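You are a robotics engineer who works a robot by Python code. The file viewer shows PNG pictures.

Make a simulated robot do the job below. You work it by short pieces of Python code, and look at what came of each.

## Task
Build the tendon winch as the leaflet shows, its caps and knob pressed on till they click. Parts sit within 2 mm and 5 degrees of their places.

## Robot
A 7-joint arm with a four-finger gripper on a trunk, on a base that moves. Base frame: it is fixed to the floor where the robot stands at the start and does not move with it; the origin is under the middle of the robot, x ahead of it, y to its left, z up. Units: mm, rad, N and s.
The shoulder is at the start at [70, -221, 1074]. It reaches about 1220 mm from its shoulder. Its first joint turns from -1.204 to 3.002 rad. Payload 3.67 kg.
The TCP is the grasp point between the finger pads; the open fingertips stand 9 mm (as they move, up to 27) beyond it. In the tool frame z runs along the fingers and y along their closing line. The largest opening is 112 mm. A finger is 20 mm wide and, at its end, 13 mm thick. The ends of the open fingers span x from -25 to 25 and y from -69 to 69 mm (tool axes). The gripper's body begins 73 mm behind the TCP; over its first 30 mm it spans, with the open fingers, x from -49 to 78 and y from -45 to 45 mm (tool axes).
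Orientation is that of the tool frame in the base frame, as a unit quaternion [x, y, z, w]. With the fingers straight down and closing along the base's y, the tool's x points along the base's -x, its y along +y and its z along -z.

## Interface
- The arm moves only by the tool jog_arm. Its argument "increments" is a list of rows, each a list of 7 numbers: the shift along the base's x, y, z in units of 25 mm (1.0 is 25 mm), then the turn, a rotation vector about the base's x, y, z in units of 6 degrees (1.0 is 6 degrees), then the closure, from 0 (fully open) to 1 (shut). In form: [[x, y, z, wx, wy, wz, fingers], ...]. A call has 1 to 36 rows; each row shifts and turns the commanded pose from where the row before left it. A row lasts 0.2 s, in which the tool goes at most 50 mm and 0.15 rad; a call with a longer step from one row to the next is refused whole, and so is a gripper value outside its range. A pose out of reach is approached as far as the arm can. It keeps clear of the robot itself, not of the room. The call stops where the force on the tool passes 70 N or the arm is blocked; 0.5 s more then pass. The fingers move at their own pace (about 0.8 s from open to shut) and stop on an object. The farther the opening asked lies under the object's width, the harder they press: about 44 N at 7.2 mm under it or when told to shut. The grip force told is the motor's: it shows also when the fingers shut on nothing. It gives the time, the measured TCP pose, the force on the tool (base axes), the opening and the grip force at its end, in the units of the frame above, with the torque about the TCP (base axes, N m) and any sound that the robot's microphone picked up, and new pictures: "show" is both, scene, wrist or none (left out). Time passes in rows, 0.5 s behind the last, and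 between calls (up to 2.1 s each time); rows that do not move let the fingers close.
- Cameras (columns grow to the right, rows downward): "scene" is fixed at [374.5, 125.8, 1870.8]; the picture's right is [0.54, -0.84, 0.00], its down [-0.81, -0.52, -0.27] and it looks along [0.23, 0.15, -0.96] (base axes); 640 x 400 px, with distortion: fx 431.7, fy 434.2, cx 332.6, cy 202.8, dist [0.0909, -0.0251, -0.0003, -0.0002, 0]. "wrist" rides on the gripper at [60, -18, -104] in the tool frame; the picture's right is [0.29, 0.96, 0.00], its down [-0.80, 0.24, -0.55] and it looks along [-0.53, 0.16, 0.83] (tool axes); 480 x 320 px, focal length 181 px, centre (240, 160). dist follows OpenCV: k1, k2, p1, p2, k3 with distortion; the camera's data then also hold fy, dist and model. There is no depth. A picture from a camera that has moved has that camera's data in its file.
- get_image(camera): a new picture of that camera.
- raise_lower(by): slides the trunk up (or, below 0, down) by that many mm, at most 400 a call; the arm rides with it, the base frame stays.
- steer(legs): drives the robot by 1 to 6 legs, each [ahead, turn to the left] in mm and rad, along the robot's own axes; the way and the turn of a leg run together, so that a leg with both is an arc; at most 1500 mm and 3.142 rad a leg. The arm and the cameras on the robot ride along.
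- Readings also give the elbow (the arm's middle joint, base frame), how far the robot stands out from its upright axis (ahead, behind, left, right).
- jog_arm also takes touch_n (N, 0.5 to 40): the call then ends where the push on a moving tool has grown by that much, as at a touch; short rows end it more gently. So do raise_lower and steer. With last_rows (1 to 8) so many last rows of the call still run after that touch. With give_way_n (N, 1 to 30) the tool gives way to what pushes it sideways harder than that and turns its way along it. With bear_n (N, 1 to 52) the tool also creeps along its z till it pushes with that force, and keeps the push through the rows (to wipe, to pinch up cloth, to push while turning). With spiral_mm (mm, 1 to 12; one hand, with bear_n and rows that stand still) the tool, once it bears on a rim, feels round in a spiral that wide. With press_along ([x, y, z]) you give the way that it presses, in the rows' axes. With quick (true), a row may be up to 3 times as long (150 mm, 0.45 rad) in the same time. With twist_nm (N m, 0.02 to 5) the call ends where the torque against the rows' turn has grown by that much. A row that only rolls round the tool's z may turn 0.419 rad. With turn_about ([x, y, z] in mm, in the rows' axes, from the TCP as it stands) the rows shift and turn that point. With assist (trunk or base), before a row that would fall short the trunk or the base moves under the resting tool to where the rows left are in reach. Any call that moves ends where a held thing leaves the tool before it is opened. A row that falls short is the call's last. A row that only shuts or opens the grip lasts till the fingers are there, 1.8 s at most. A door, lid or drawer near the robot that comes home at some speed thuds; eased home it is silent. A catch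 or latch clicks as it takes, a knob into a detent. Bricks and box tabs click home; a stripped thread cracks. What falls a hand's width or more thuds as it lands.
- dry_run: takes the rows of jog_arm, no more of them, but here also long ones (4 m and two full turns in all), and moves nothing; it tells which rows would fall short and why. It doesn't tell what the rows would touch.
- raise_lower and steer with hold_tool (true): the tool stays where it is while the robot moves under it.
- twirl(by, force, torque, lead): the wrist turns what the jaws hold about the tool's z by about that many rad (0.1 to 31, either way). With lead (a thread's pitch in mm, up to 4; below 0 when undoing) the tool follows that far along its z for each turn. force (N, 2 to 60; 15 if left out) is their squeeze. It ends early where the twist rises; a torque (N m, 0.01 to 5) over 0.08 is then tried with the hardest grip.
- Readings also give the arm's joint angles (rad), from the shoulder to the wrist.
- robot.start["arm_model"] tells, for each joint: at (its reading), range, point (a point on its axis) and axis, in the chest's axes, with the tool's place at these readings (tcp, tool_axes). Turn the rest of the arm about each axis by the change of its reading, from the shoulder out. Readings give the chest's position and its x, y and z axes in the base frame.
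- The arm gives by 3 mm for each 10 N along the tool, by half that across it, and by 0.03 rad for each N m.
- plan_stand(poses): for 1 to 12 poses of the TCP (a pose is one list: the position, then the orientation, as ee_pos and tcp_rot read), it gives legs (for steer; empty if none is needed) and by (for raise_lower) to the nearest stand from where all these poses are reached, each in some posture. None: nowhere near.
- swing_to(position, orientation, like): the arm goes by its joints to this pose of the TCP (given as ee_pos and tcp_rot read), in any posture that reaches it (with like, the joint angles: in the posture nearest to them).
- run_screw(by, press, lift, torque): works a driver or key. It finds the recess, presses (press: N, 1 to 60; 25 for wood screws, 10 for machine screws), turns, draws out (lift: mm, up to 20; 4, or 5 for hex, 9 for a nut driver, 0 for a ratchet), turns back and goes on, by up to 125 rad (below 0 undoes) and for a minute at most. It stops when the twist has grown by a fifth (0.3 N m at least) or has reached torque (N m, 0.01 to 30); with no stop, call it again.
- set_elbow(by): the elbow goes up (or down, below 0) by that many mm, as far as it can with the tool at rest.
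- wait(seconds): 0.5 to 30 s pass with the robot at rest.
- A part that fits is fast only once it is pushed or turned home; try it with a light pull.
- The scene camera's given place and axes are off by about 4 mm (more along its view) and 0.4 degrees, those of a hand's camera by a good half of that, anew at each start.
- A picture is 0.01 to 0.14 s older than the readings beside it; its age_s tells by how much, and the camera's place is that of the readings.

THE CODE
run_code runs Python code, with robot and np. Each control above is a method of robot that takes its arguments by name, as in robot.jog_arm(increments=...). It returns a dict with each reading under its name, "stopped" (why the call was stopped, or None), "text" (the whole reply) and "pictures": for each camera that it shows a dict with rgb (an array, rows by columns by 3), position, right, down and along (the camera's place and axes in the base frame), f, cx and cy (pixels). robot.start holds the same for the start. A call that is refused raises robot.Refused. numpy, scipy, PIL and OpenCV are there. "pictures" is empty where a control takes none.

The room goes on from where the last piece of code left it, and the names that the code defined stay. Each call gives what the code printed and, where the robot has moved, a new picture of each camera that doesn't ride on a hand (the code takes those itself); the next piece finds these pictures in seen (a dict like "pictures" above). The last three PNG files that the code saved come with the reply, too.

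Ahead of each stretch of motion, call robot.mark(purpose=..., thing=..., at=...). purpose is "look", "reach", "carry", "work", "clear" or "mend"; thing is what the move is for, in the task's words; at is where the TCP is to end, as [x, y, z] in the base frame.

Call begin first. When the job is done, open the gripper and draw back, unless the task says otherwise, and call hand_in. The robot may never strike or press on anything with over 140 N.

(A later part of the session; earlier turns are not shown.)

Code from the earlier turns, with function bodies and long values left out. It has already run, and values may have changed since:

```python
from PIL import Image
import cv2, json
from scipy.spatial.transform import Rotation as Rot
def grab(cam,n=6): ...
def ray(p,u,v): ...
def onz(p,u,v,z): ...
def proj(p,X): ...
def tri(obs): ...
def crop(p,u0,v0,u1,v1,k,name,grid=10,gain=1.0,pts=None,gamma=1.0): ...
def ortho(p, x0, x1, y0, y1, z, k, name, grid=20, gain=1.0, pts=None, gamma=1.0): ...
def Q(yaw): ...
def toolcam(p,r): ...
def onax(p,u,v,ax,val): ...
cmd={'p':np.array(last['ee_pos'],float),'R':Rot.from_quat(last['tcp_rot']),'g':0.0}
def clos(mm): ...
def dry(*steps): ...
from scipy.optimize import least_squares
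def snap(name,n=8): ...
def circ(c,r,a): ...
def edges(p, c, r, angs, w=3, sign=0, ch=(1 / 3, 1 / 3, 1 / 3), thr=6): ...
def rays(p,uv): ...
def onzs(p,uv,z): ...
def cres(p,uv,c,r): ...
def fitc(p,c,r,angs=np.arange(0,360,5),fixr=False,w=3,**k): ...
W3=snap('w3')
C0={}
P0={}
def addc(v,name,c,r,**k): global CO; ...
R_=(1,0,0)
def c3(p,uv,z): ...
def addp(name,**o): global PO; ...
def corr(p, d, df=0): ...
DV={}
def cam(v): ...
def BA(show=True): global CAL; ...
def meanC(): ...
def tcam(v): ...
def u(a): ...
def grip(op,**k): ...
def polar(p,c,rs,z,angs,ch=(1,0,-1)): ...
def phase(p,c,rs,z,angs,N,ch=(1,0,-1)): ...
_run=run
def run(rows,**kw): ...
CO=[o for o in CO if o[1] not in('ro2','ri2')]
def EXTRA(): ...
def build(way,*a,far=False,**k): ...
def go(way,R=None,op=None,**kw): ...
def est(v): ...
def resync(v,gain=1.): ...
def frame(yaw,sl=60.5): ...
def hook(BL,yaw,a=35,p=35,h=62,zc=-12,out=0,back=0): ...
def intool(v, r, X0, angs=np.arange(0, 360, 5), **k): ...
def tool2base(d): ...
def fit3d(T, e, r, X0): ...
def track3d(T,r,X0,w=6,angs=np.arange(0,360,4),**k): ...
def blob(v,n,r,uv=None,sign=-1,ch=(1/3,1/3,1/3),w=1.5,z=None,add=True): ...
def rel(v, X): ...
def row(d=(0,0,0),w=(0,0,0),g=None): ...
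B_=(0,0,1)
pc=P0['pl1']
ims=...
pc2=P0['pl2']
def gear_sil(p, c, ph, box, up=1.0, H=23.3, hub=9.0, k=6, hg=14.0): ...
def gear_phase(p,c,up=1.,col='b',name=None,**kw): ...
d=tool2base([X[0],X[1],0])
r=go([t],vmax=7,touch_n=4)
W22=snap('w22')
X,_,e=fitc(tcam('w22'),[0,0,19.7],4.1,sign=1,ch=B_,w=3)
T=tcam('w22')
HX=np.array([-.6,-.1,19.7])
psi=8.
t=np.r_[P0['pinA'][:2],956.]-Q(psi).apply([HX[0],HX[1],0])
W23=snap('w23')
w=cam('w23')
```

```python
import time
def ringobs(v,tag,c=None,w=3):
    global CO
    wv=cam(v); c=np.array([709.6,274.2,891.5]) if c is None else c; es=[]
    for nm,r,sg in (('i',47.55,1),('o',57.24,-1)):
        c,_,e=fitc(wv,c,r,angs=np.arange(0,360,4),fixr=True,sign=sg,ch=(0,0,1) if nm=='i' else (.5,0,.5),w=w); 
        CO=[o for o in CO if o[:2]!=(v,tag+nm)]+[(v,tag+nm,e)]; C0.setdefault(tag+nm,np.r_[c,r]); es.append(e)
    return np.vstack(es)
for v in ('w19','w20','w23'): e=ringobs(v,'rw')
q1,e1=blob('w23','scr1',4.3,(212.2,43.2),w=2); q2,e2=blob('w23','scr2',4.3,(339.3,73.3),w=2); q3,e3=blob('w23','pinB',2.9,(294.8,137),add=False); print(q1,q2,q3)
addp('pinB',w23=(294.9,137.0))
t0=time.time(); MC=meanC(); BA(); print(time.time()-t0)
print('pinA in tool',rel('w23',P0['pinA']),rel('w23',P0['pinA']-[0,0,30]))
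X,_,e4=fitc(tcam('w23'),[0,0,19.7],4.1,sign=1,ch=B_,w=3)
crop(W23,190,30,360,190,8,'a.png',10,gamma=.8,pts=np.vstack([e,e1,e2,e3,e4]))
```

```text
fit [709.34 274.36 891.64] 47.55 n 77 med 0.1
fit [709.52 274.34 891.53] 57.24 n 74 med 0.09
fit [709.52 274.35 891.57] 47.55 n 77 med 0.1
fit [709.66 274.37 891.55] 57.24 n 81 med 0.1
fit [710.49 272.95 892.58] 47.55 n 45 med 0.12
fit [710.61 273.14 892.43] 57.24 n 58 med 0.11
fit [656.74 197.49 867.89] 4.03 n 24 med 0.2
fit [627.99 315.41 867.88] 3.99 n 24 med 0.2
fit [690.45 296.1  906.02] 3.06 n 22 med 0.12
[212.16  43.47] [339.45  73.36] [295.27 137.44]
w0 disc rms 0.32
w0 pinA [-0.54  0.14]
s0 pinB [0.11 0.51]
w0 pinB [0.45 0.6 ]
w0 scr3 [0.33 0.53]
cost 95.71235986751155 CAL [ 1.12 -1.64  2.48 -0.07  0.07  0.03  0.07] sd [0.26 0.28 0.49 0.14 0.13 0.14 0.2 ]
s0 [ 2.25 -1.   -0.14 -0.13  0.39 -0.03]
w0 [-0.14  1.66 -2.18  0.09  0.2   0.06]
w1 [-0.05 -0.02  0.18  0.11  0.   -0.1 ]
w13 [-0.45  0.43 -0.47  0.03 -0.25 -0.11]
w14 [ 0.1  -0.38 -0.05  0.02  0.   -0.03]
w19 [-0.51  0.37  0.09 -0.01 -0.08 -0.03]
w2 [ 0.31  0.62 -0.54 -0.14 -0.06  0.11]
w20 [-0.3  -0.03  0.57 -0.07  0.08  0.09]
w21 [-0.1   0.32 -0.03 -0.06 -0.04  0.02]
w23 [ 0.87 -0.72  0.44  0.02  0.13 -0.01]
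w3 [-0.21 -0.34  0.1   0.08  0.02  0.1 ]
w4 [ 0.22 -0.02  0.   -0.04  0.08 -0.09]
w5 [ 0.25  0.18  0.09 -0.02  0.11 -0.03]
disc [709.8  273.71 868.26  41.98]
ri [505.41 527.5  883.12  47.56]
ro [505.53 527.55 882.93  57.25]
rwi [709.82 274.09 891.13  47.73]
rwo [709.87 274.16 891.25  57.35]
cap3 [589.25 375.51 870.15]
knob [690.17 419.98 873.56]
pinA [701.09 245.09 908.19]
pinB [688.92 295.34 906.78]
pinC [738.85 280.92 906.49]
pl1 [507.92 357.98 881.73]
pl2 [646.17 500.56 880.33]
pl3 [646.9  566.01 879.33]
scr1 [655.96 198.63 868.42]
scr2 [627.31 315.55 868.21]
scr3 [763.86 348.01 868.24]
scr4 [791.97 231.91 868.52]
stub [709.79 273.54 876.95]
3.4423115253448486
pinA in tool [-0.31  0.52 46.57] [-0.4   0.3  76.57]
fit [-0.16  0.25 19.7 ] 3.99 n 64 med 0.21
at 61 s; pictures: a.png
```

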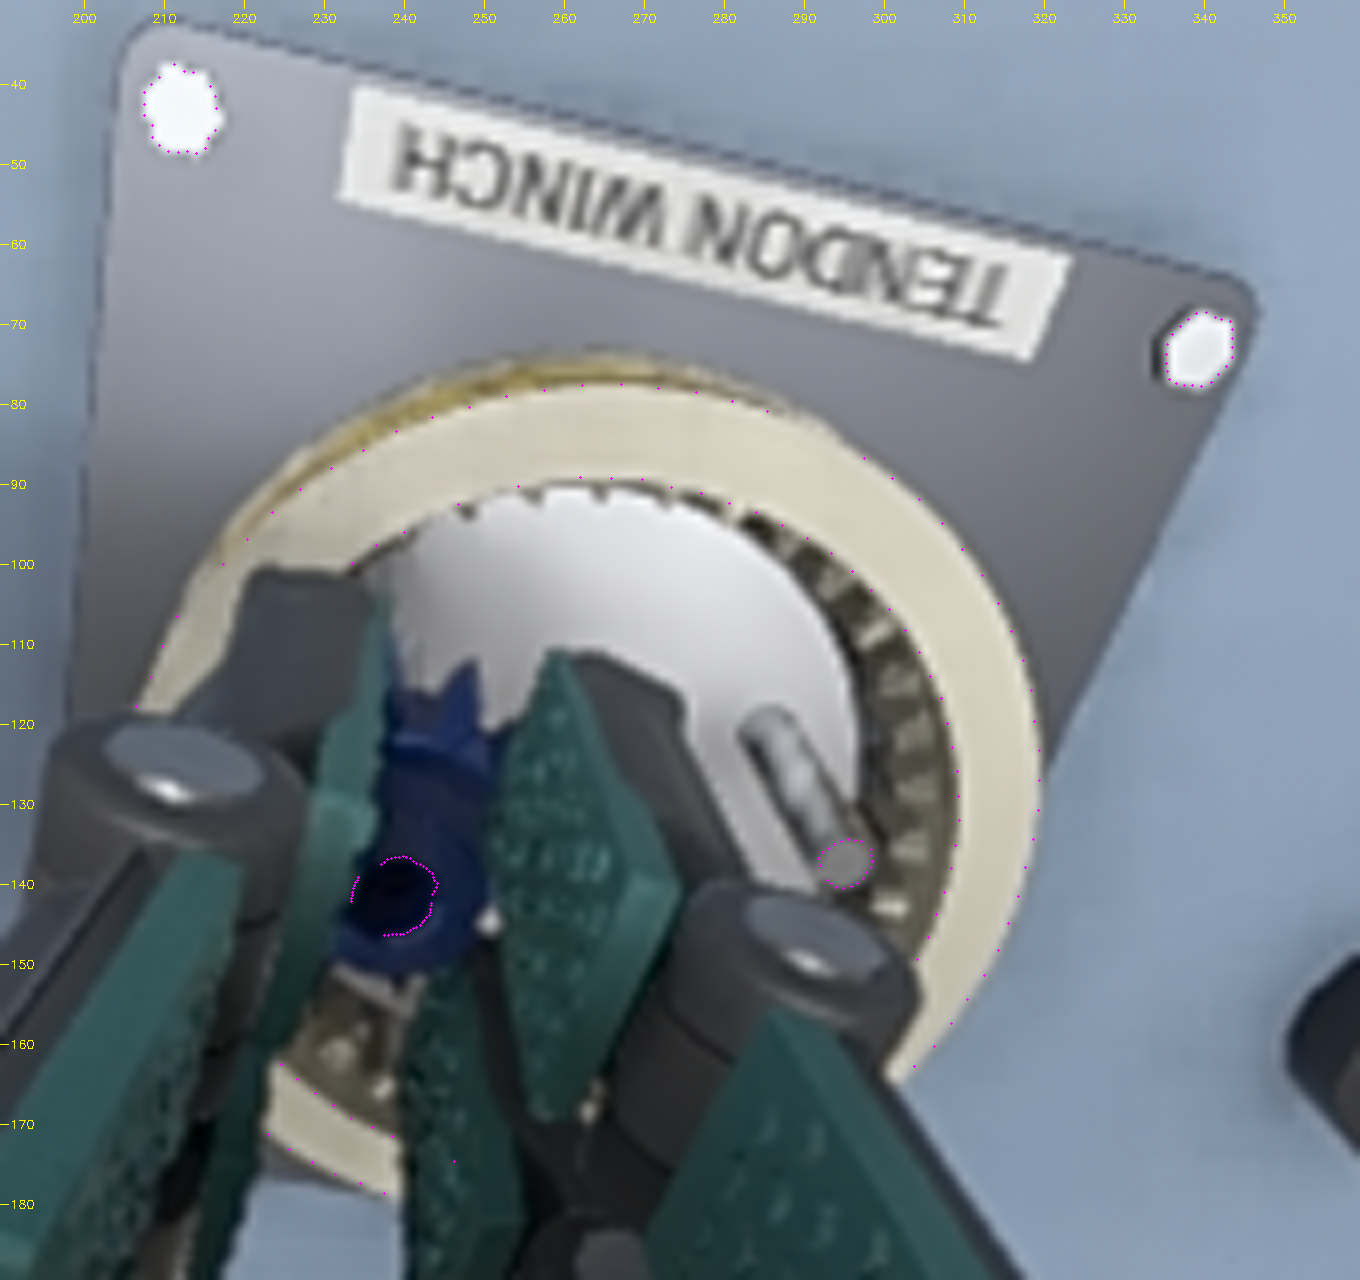

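```python
def run(rows,**kw):
    p0=cmd['p'].copy(); R0_=cmd['R']
    r=_run(rows,**kw)
    if "lies on the row's line" in r['text']:
        P=p0+np.vstack([np.zeros(3),np.cumsum(np.array(rows)[:,:3]*25,0)]); Wv=np.vstack([np.zeros(3),np.cumsum(np.array(rows)[:,3:6]*6,0)])
        s=np.linspace(0,len(rows),50*len(rows)); PP=np.stack([np.interp(s,np.arange(len(P)),P[:,k]) for k in range(3)],1)
        i=np.argmin(np.linalg.norm(PP-r['ee_pos'],axis=1)); cmd['p']=PP[i]; cmd['R']=Rot.from_rotvec([np.interp(s[i],np.arange(len(P)),Wv[:,k]) for k in range(3)],degrees=True)*R0_; print('   cmd on line',cmd['p'])
    elif r['stopped'] or 'commanded pose is now' in r['text'] or 'bear_n' in kw or 'give_way_n' in kw:
        cmd['p']=np.array(r['ee_pos'],float); cmd['R']=Rot.from_quat(r['tcp_rot']); print('   cmd reset to measured')
    return r
t=cmd['p']+[0,0,-34]
robot.mark(purpose='carry',thing='first blue planet gear',at=list(t))
r=go([t],vmax=4,touch_n=5)
W24=snap('w24')
crop(W24,170,30,390,210,6,'a.png',10,gamma=.8)
```

```text
t: 64.1 | ee_pos: [701.1, 245.2, 921.6] | tcp_rot: [-0.072, 0.997, 0.002, -0.002] | ft_force: [-0.1, -1.3, 0.4] | moment: [-0.02, -0.02, -0.01] | opening: 15.0 | grasp_force: 24.4 | joint angles: [1.96, 0.737, 1.265, 2.11, -1.339, -1.391, 1.674] | joints allow a turn about the tool's z of: [2.618, -4.712] | stops so far: 1, the hardest at 78 N
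   cmd [700.28 245.18 922.  ] stopped None chest z 1074.1
w24 cam in tool [  61.41  -18.99 -103.36] [-0.5293, 0.1616, 0.8329] [0.291, 0.9567, -0.0007]
   vs cmd [  60.13  -19.8  -103.1 ] [-0.5254, 0.1676, 0.8342] [0.2953, 0.9554, -0.0059]
at 64 s; pictures: scene, a.png
```

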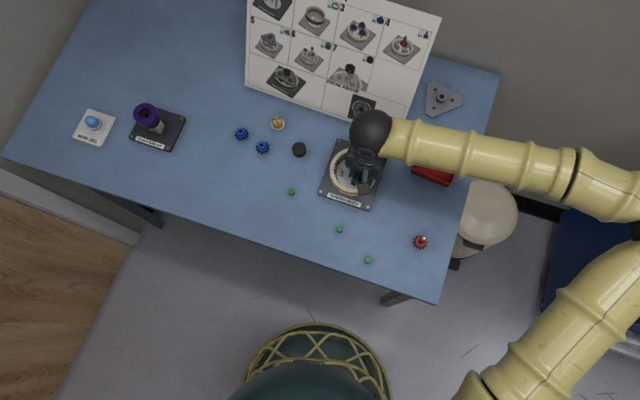

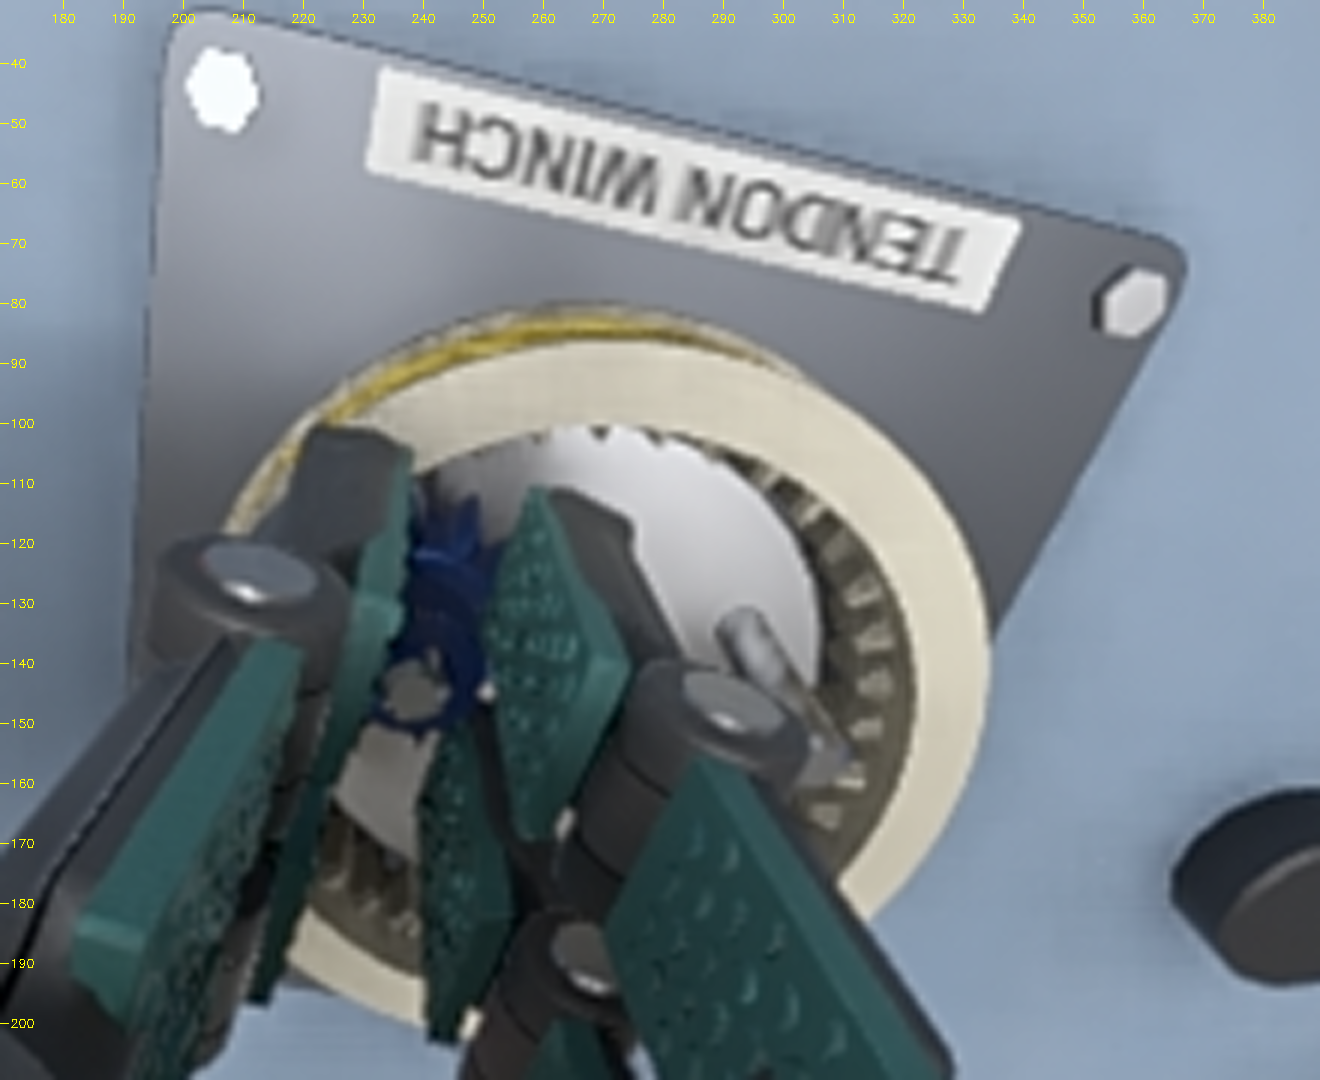

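```python
t=cmd['p']+[0,0,34]
robot.mark(purpose='clear',thing='first blue planet gear',at=list(t))
grip(32)
W25=snap('w25')
go([t],vmax=18)
W26=snap('w26')
a=crop(W25,200,90,290,190,8,None,10,gamma=.7,pts=proj(cam('w25'),circ(np.r_[P0['pinA'][:2],891.5],9,np.arange(0,360,15)))); b_=crop(W26,200,80,290,180,8,None,10,gamma=.7,pts=proj(cam('w26'),circ(np.r_[P0['pinA'][:2],891.5],9,np.arange(0,360,15))))
Image.fromarray(np.hstack([a,b_])).save('a.png')
```

```text
t: 64.9 | ee_pos: [700.6, 247.3, 921.9] | tcp_rot: [-0.072, 0.997, 0.001, -0.002] | ft_force: [0.4, 0.3, -0.6] | mean force: [0.46, -0.62, -0.31] | moment: [0.01, -0.04, 0.03] | opening: 32.2 | grasp_force: 0.0 | joint angles: [1.96, 0.735, 1.265, 2.108, -1.339, -1.391, 1.674] | joints allow a turn about the tool's z of: [2.618, -4.712] | stops so far: 1, the hardest at 78 N
   cmd [700.28 245.18 922.  ] stopped None chest z 1074.1
w25 cam in tool [  60.65  -20.12 -103.41] [-0.5316, 0.1609, 0.8316] [0.2888, 0.9573, -0.0006]
   vs cmd [  59.55  -18.57 -103.5 ] [-0.5276, 0.1652, 0.8333] [0.2931, 0.956, -0.0039]
t: 65.9 | ee_pos: [700.0, 244.1, 957.0] | tcp_rot: [-0.073, 0.997, 0.002, -0.002] | ft_force: [-0.7, 0.2, -1.4] | moment: [-0.03, 0.03, 0.0] | opening: 32.2 | grasp_force: 0.1 | joint angles: [1.995, 0.74, 1.297, 2.1, -1.288, -1.429, 1.662] | joints allow a turn about the tool's z of: [1.396, -4.712] | stops so far: 1, the hardest at 78 N
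   cmd [700.28 245.18 956.  ] stopped None chest z 1074.2
w26 cam in tool [  61.33  -18.79 -102.26] [-0.5308, 0.1596, 0.8322] [0.2878, 0.9576, -0.0002]
   vs cmd [  61.25  -20.65 -103.4 ] [-0.5266, 0.1666, 0.8335] [0.2941, 0.9557, -0.0054]
at 66 s; pictures: scene, a.png
```

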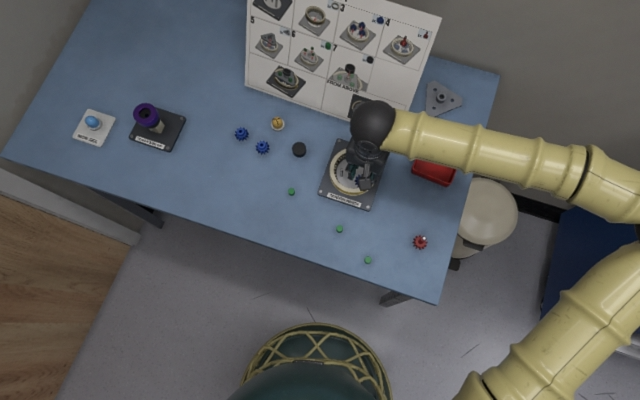

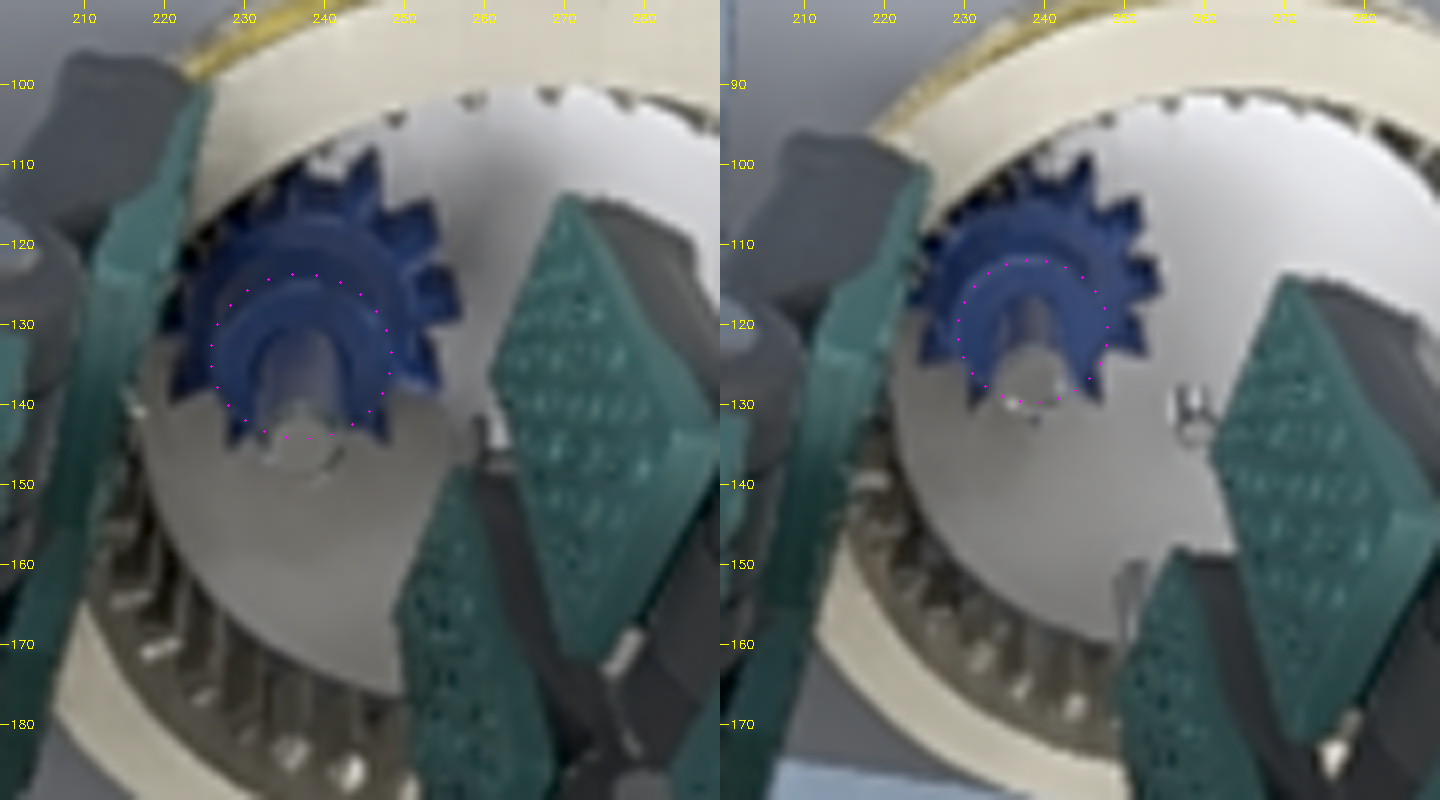

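```python
def loc(v,circles=(),points=(),sig=(.8,.003)):
    # fit only this view's pose to known landmarks
    def f(d):
        DV[v]=d; w=cam(v); R=[d[:3]/sig[0],d[3:]*.01/sig[1]]
        for c,e in circles: R.append(cres(w,e,c[:3],c[3])/.2*np.sqrt(8/max(8,len(e))))
        for P,uv in points: R.append((proj(w,P)[0]-uv)/.3)
        return np.concatenate(R)
    s=least_squares(f,np.zeros(6),loss='soft_l1',f_scale=2); DV[v]=s.x.copy(); print('loc',v,s.x,round(s.cost,1))
for v in ('w25','w26'):
    ringobs(v,'rw'); blob(v,'scr1',4.,w=2.5); blob(v,'scr2',4.,w=2.5)
MC=meanC(); BA(False)
for z in (890,891,892,893,894): print(z,end=' '); gear_phase(cam('w25'),np.r_[P0['pinA'][:2],z])
t=np.r_[P0['pl2'][:2],918.]; assert np.linalg.norm(t-[646,500.5,918])<3
robot.mark(purpose='reach',thing='second blue planet gear',at=list(t))
go([t+[5,-30,35],t],Q(15),32,blend=25)
W27=snap('w27'); crop(W27,0,40,330,240,5,'a.png',10,gamma=.7)
```

```text
fit [710.11 274.65 892.07] 47.55 n 52 med 0.1
fit [710.3  274.71 891.85] 57.24 n 55 med 0.11
fit [656.23 199.09 868.42] 4.01 n 24 med 0.12
fit [627.79 316.56 868.21] 3.98 n 24 med 0.19
fit [709.44 273.93 891.08] 47.55 n 58 med 0.11
fit [709.53 273.95 891.18] 57.24 n 54 med 0.11
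fit [655.41 198.46 868.42] 4.14 n 24 med 0.17
fit [627.01 315.44 868.21] 4.03 n 24 med 0.1
890 phase 25.7 argmin 26.0 185.7 265.8
891 phase 26.1 argmin 26.0 181.9 267.5
892 phase 26.5 argmin 26.0 186.4 271.6
893 phase 27.1 argmin 27.0 196.5 275.6
894 phase 27.8 argmin 28.0 211.6 283.7
t: 68.8 | ee_pos: [644.3, 502.0, 918.9] | tcp_rot: [-0.131, 0.991, 0.001, 0.001] | ft_force: [-0.5, 0.7, -0.4] | moment: [0.0, -0.01, 0.0] | opening: 32.2 | grasp_force: 0.1 | joint angles: [1.876, 0.227, 1.332, 1.677, -1.29, -1.377, 1.635] | joints allow a turn about the tool's z of: [1.92, -4.538] | stops so far: 1, the hardest at 78 N
   cmd [646.19 500.64 918.  ] stopped None chest z 1074.3
w27 cam in tool [  60.17  -19.92 -100.37] [-0.5314, 0.1583, 0.8323] [0.2881, 0.9576, 0.0019]
   vs cmd [  61.85  -18.36 -101.1 ] [-0.5331, 0.1603, 0.8308] [0.2891, 0.9573, 0.0009]
at 69 s; pictures: scene, a.png
```

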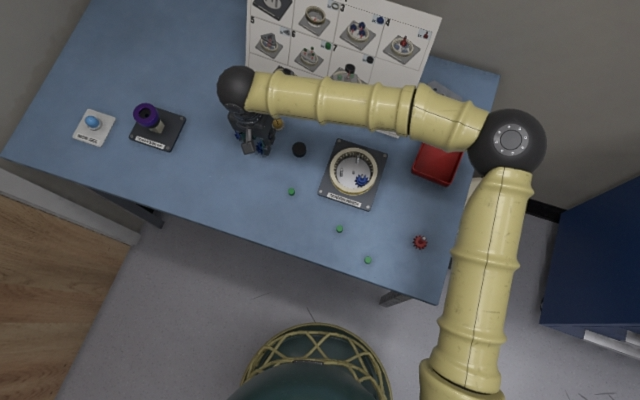

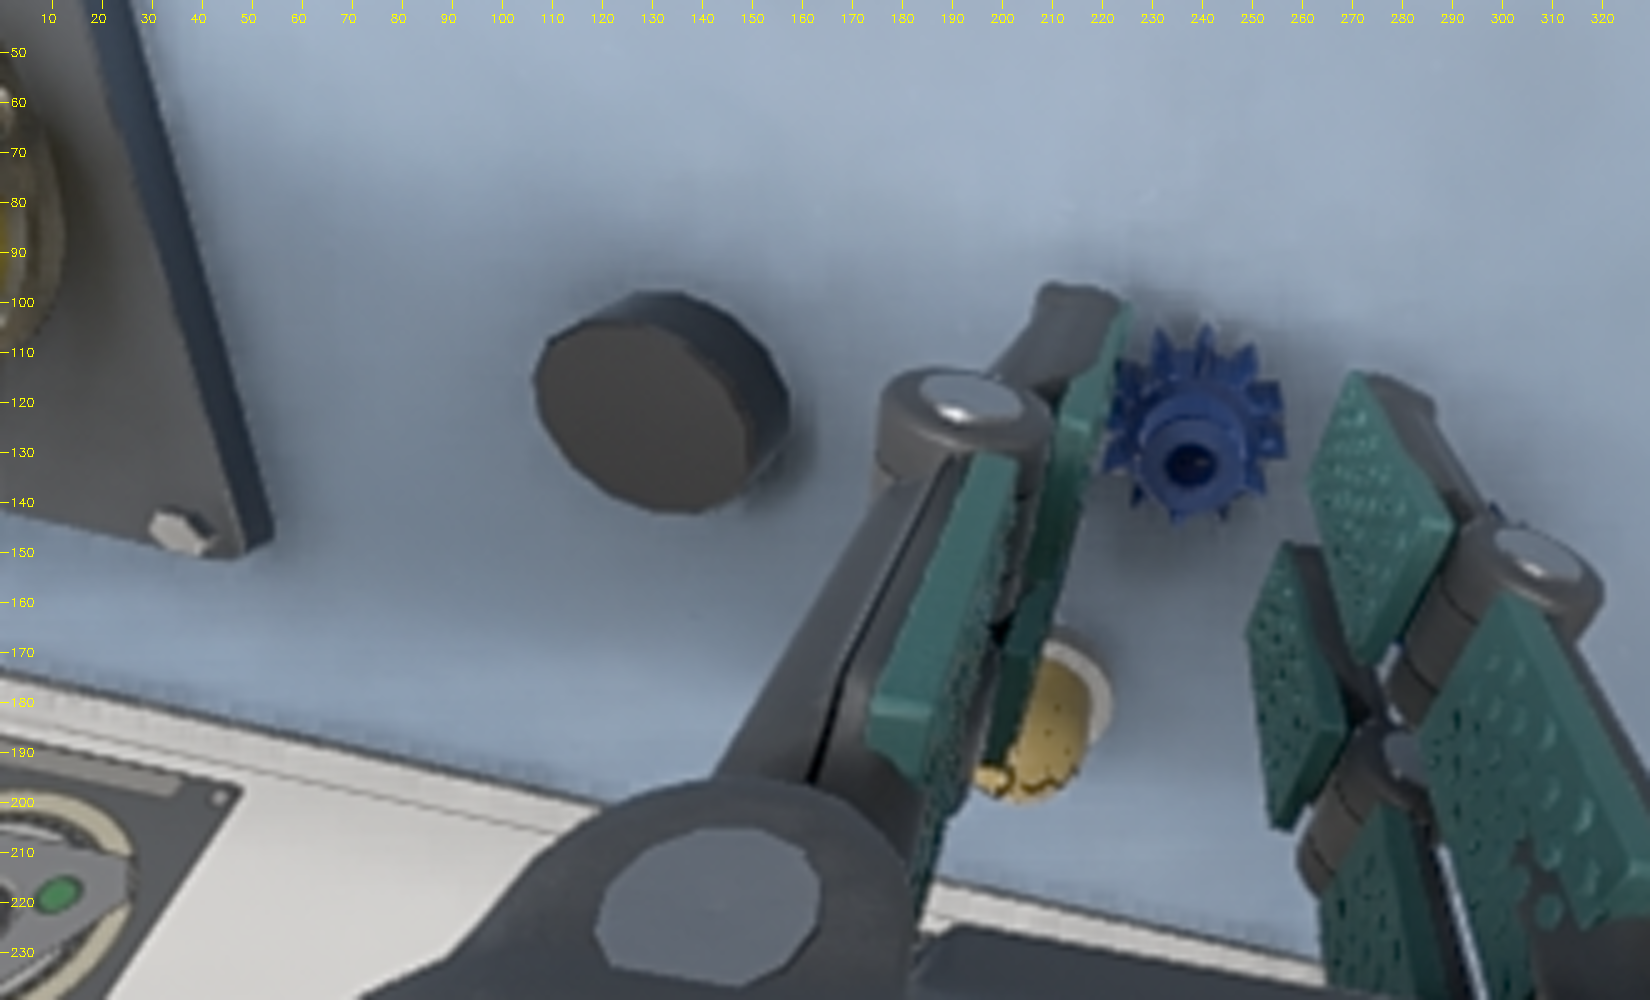

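```python
blob('w27','pl2',4.1,(237.6,132.4),sign=1,ch=B_); addp('scr3',w27=(35.3,146.2)); q,e=blob('w27','knob',17.5,(127.5,123),sign=0,ch=R_,w=3)
MC=meanC(); BA(False); print(P0['pl2'],P0['knob'],DV['w27'])
ph2=gear_phase(cam('w27'),P0['pl2'])
X=rel('w27',P0['pl2']); print(X); assert np.abs(X[:2]).max()<3 and 34<X[2]<41
d=tool2base([X[0]+.2,X[1],0])*.85; t=cmd['p']+[d[0],d[1],-(X[2]-20)]
robot.mark(purpose='reach',thing='second blue planet gear',at=list(t))
r=go([t],vmax=7,touch_n=4)
if not r['stopped']: grip(10)
W28=snap('w28'); X,_,e=fitc(tcam('w28'),[0,0,19.7],4.1,sign=1,ch=B_,w=3)
crop(W28,200,90,290,170,12,'a.png',10,gamma=.6,pts=e)
```

```text
fit [646.35 500.7  880.42] 4.17 n 24 med 0.15
fit [691.01 419.9  873.64] 16.88 n 20 med 0.3
[646.1  500.66 880.62] [690.43 419.98 873.79] [ 0.23 -0.15 -0.2   0.01 -0.1   0.03]
phase 21.9 argmin 22.0 16.7 151.0
[-0.89 -0.52 35.81]
t: 70.0 | ee_pos: [646.9, 499.3, 902.0] | tcp_rot: [-0.131, 0.991, 0.001, 0.001] | ft_force: [0.1, 0.2, 0.1] | moment: [-0.01, 0.04, -0.01] | opening: 32.2 | grasp_force: 0.1 | joint angles: [1.868, 0.227, 1.312, 1.682, -1.302, -1.356, 1.637] | joints allow a turn about the tool's z of: [1.396, -4.538] | stops so far: 1, the hardest at 78 N
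   cmd [646.88 500.36 902.19] stopped None chest z 1074.3
t: 70.5 | ee_pos: [647.1, 499.1, 902.1] | tcp_rot: [-0.131, 0.991, 0.001, 0.001] | ft_force: [0.0, 0.8, 1.2] | mean force: [0.2, -0.14, 0.14] | moment: [0.02, -0.03, -0.01] | opening: 14.9 | grasp_force: 18.8 | joint angles: [1.868, 0.227, 1.312, 1.682, -1.302, -1.356, 1.637] | joints allow a turn about the tool's z of: [1.396, -4.538] | stops so far: 1, the hardest at 78 N
   cmd [646.88 500.36 902.19] stopped None chest z 1074.3
w28 cam in tool [  62.39  -17.04 -102.77] [-0.5305, 0.1594, 0.8326] [0.2875, 0.9578, -0.0002]
   vs cmd [  62.72  -18.56 -102.51] [-0.5322, 0.1614, 0.8311] [0.2885, 0.9575, -0.0012]
fit [-0.22  0.03 19.7 ] 3.9 n 71 med 0.08
at 71 s; pictures: scene, a.png
```

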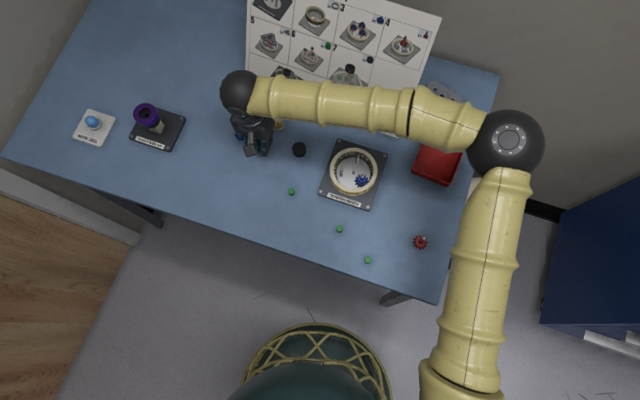

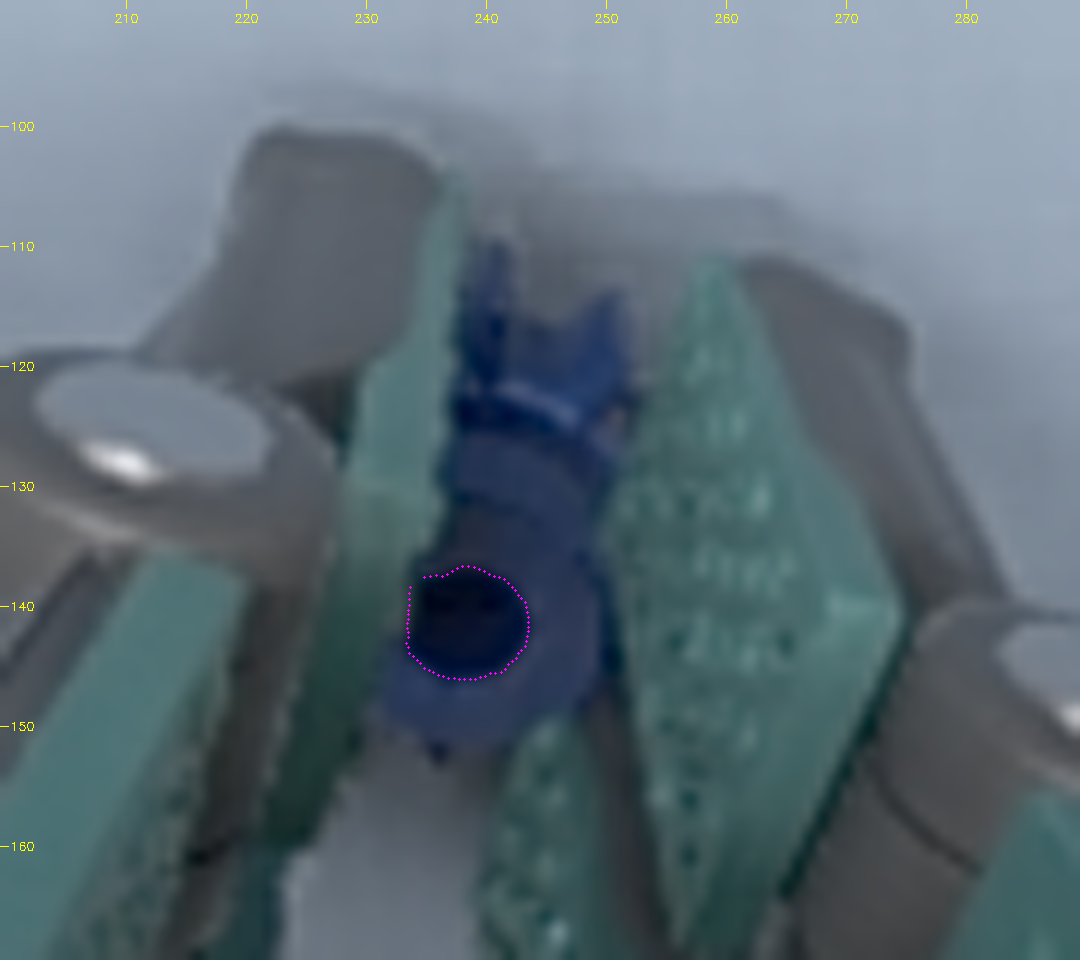

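```python
def toothang(v,HX,L):
    T=tcam(v); A=[]
    for uv,z in L:
        P=onax(T,*uv,2,z)-HX; A.append(np.degrees(np.arctan2(P[1],P[0]))); print('tooth',np.hypot(*P[:2]).round(1),A[-1].round(1))
    return np.degrees(np.angle(np.sum(np.exp(12j*np.radians(A)))))/12%30
def ringphase(v,a0=80,a1=170):
    return phase(cam(v),C0['rwo'],[44,45,46],879.8,np.arange(a0,a1,.25),36,ch=(1,0,0))
print([ringphase('w19',190,330),ringphase('w19',60,100),ringphase('w23',80,150),ringphase('w24',80,150),ringphase('w25',80,150),ringphase('w26',80,150)])
HX=np.array([-.3,.05,19.7])
th=toothang('w28',HX,[((240.8,109.6),43),((250.7,113.6),43),((236,153.3),30.7)]); print(th)
psi=(28+th-0.3)%30; print(psi); assert 14<psi<26
t=np.r_[P0['pinC'][:2],954.5]-Q(psi).apply([HX[0],HX[1],0]); assert np.linalg.norm(t-[738.6,281,954.5])<2
robot.mark(purpose='carry',thing='second blue planet gear',at=list(t))
go([cmd['p']+[0,0,55],t+[-20,50,20],t+[0,0,14],t],Q(psi),blend=30,vmax=32)
W29=snap('w29')
w=cam('w29')
crop(W29,100,0,380,220,5,'a.png',10,gamma=.8,pts=proj(w,np.vstack([circ(C0['rwo'],57.3,np.arange(0,360,10))]+[P0[n] for n in('pinA','pinB','pinC','stub','scr1','scr2','scr3','scr4')])))
```

```text
[(np.float64(3.86), np.float64(12.64)), (np.float64(2.62), np.float64(6.5)), (np.float64(2.73), np.float64(7.76)), (np.float64(3.44), np.float64(7.82)), (np.float64(2.47), np.float64(7.23)), (np.float64(3.09), np.float64(7.26))]
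tooth 16.8 -10.2
tooth 16.7 20.0
tooth 17.1 170.3
20.041373598762732
17.741373598762735
t: 73.8 | ee_pos: [737.3, 280.4, 954.4] | tcp_rot: [-0.157, 0.988, 0.0, 0.0] | ft_force: [0.2, -0.9, 0.3] | moment: [-0.01, 0.0, 0.0] | opening: 14.9 | grasp_force: 23.6 | joint angles: [1.957, 0.682, 1.311, 1.974, -1.3, -1.449, 1.431] | joints allow a turn about the tool's z of: [1.571, -4.363] | stops so far: 1, the hardest at 78 N
   cmd [738.63 280.95 954.5 ] stopped None chest z 1073.8
w29 cam in tool [  60.22  -18.23 -103.7 ] [-0.53, 0.1602, 0.8327] [0.2885, 0.9575, -0.0006]
   vs cmd [  61.55  -18.69 -103.6 ] [-0.5291, 0.1631, 0.8327] [0.2938, 0.9559, -0.0006]
at 74 s; pictures: scene, a.png
```

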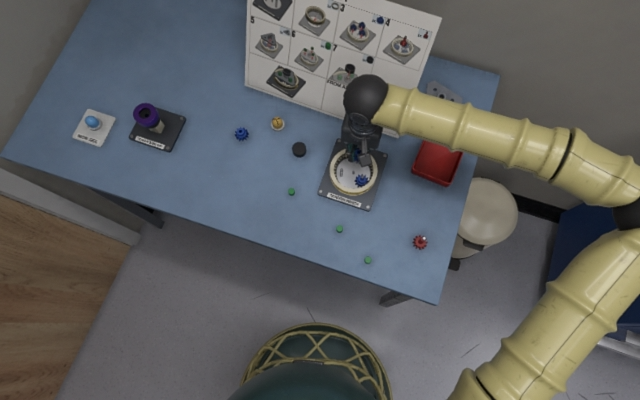

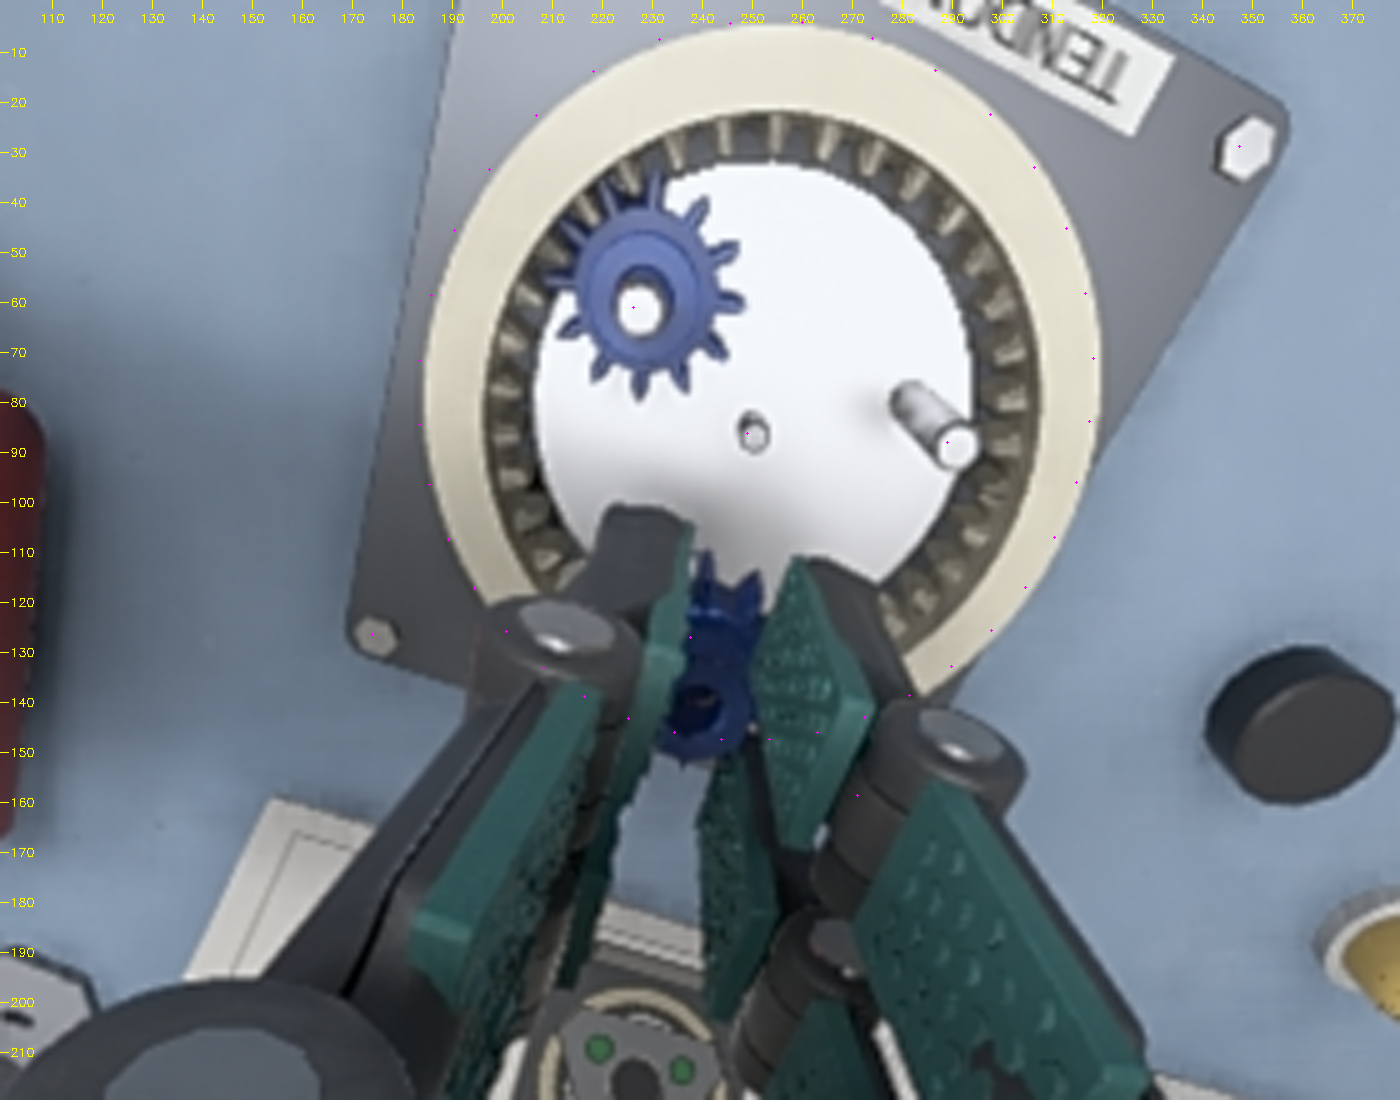

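```python
_EX=EXTRA
def EXTRA():
    A,B,C,S=[P0[n][0]+1j*P0[n][1] for n in('pinA','pinB','pinC','stub')]; D=C0['disc'][0]+1j*C0['disc'][1]; k=np.exp(2j*np.pi/3)
    z=np.array([(C-D)*k-(B-D),(B-D)*k-(A-D),S-D])/.15
    return _EX()+[z.real,z.imag]
v='w29'; ringobs(v,'rw')
for n,uv,r_ in [('pinA',(227.3,61.5),2.9),('pinB',(290.6,88.5),2.9),('stub',(250.3,87),1.8),('scr2',(349.3,29.3),4),('scr4',(174.5,127),4)]: blob(v,n,r_,uv)
c,r_,e=fitc(cam(v),C0['disc'][:3],41.96,angs=np.r_[np.arange(60,225,2),np.arange(285,325,2)],fixr=True,sign=-1,w=3); CO.append((v,'disc',e))
MC=meanC(); BA(False); print([P0[n] for n in('pinA','pinB','pinC','stub')],C0['disc'],C0['rwo'])
X=rel(v,P0['pinC']); print('pinC in tool',X,ringphase(v,60,220),ringphase(v,280,330)); gear_phase(cam(v),np.r_[P0['pinA'][:2],891.2])
fitc(tcam(v),[0,0,19.7],4.1,sign=1,ch=B_,w=3);
```

```text
fit [709.52 275.41 892.43] 47.55 n 69 med 0.09
fit [709.59 275.48 892.27] 57.24 n 68 med 0.09
fit [700.94 246.18 908.29] 2.97 n 24 med 0.11
fit [688.6  297.41 906.96] 2.95 n 24 med 0.1
fit [709.43 275.1  877.09] 1.73 n 24 med 0.09
fit [626.66 317.28 868.33] 3.94 n 24 med 0.13
fit [792.29 233.   868.62] 4.17 n 24 med 0.11
fit [709.51 275.05 869.12] 41.96 n 90 med 0.1
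[array([701.22, 245.06, 908.09]), array([688.84, 295.62, 907.34]), array([738.9 , 281.11, 906.63]), array([709.64, 273.84, 877.48])] [709.69 273.91 868.61  41.92] [709.8  274.36 891.56  57.27]
pinC in tool [-1.41  0.57 47.81] (np.float64(3.38), np.float64(13.8)) (np.float64(3.46), np.float64(12.24))
phase 28.1 argmin 28.0 239.2 398.1
fit [-0.15 -0.58 19.7 ] 4.39 n 64 med 0.23
at 74 s; pictures: none, as the robot has not moved
```

```python
d=tool2base([X[0]-HX[0],X[1]-HX[1],0])*.85; d[2]=0; t=cmd['p']+d+[0,0,-33.3]
robot.mark(purpose='carry',thing='second blue planet gear',at=list(t))
r=go([cmd['p']+d+[0,0,-1.5],t],vmax=4,touch_n=5,blend=1)
W30=snap('w30')
crop(W30,170,30,390,210,5,'a.png',10,gamma=.8)
```

```text
t: 75.2 | ee_pos: [737.9, 280.6, 950.6] | tcp_rot: [-0.157, 0.988, 0.0, 0.0] | ft_force: [-0.5, -0.3, 1.1] | moment: [-0.03, 0.04, -0.02] | opening: 14.9 | grasp_force: 23.9 | joint angles: [1.955, 0.681, 1.304, 1.972, -1.302, -1.442, 1.429] | joints allow a turn about the tool's z of: [1.571, -4.363] | stops so far: 1, the hardest at 78 N | stopped in row 5: the force on the tool changed by as much as was asked; the commanded pose now lies on the row's line, as far along as the tool got
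   cmd [739.39 281.66 921.2 ] stopped stopped in row 5: the force on the tool changed by as much as was asked; the commanded pose now lies on the row's line, as far along as the tool got chest z 1073.7
   cmd on line [739.38 281.66 950.65]
w30 cam in tool [  59.81  -17.63 -103.1 ] [-0.5319, 0.158, 0.832] [0.2879, 0.9577, 0.0022]
   vs cmd [  61.44  -18.51 -103.05] [-0.531, 0.1609, 0.832] [0.2932, 0.9561, 0.0022]
at 75 s; pictures: scene, a.png
```

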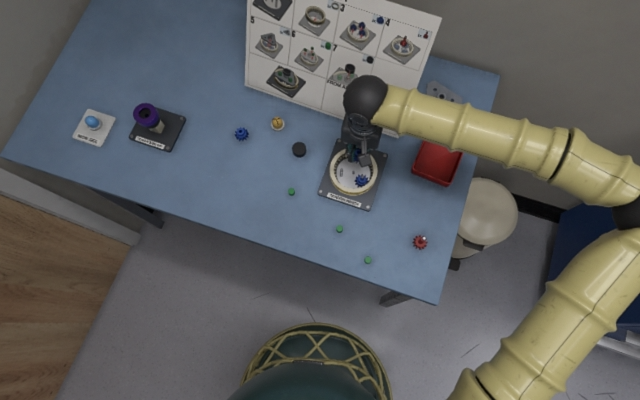

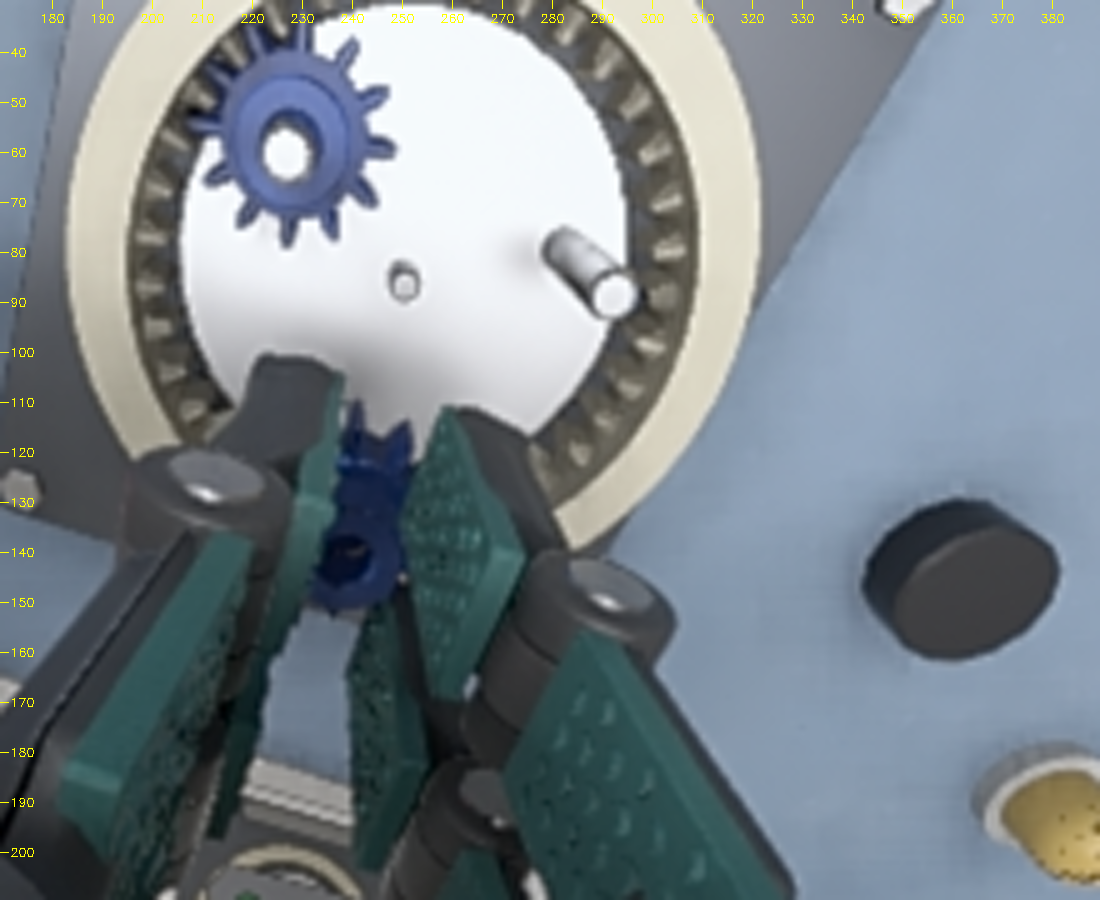

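```python
def locw(v,pts,ring=True,disc=None):
    DV.pop(v,None); C=[];P=[]
    if ring:
        for nm,sg in (('i',1),('o',-1)):
            c,_,e=fitc(cam(v),C0['rw'+nm][:3],C0['rw'+nm][3],angs=np.arange(0,360,4),fixr=True,sign=sg,ch=(0,0,1) if nm=='i' else (.5,0,.5),w=3); C.append((C0['rw'+nm],e))
        loc(v,C)
    for n in pts:
        q,e=blob(v,n,{'p':2.9,'st':1.8,'sc':4}[n[:2] if n[0]=='s' else 'p'],add=False,w=1.5 if ring else 3); P.append((P0[n],q))
    loc(v,C,P); return C,P
locw('w30',['pinA','pinB','stub','scr2','scr4'])
X=rel('w30',P0['pinC']); print('pinC in tool',X)
```

```text
fit [710.04 275.28 891.68] 47.62 n 71 med 0.1
fit [710.16 275.36 891.67] 57.27 n 65 med 0.09
loc w30 [-0.5  -0.52 -0.28  0.14 -0.06 -0.02] 4.6
fit [701.03 245.02 908.09] 3.02 n 24 med 0.09
fit [688.67 295.98 907.34] 2.99 n 24 med 0.12
fit [709.57 273.75 877.48] 1.75 n 24 med 0.09
fit [627.34 315.68 868.6 ] 3.94 n 24 med 0.12
fit [792.23 232.01 868.61] 4.2 n 24 med 0.15
loc w30 [-0.73 -0.38 -0.21  0.23  0.06  0.03] 6.4
pinC in tool [-0.51  0.18 43.98]
at 75 s; pictures: none, as the robot has not moved
```

```python
robot.mark(purpose='work',thing='second blue planet gear',at=list(t))
r=run([row(),row()],bear_n=5,spiral_mm=1.5)
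W31=snap('w31'); locw('w31',['pinA','pinB','stub'])
X=rel('w31',P0['pinC']); print('pinC in tool',X)
crop(W31,170,30,390,210,5,'a.png',10,gamma=.8)
```

```text
t: 82.9 | ee_pos: [737.5, 280.9, 920.3] | tcp_rot: [-0.156, 0.988, 0.002, 0.007] | ft_force: [-1.1, 0.0, 0.1] | mean force: [-2.17, -1.43, 1.6] | moment: [0.02, -0.01, 0.0] | opening: 14.9 | grasp_force: 23.5 | joint angles: [1.943, 0.677, 1.26, 1.993, -1.349, -1.391, 1.449] | joints allow a turn about the tool's z of: [1.571, -4.363] | the tool went since the first touch: [-0.5, -0.3, -16.2] | stops so far: 1, the hardest at 78 N | stopped in row 2: it sank and bears again, or is held from two sides; the commanded pose is now the measured one
   cmd [739.38 281.66 950.65] stopped stopped in row 2: it sank and bears again, or is held from two sides; the commanded pose is now the measured one chest z 1073.7
   cmd reset to measured
w31 cam in tool [  60.72  -18.57 -103.12] [-0.5315, 0.1595, 0.8318] [0.2893, 0.9573, 0.0012]
   vs cmd [  60.72  -18.57 -103.12] [-0.5315, 0.1595, 0.8318] [0.2893, 0.9573, 0.0012]
fit [709.46 275.04 891.54] 47.62 n 66 med 0.09
fit [709.58 275.11 891.46] 57.27 n 55 med 0.09
loc w31 [-0.65 -0.02 -0.16  0.08 -0.06 -0.  ] 3.8
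fit [701.07 245.02 908.09] 2.94 n 24 med 0.09
fit [688.94 296.19 907.34] 3.13 n 24 med 0.1
fit [709.65 273.98 877.48] 1.82 n 24 med 0.1
loc w31 [-0.82 -0.06 -0.11  0.06  0.12 -0.18] 7.2
pinC in tool [-1.04  0.31 13.92]
at 83 s; pictures: scene, a.png
```

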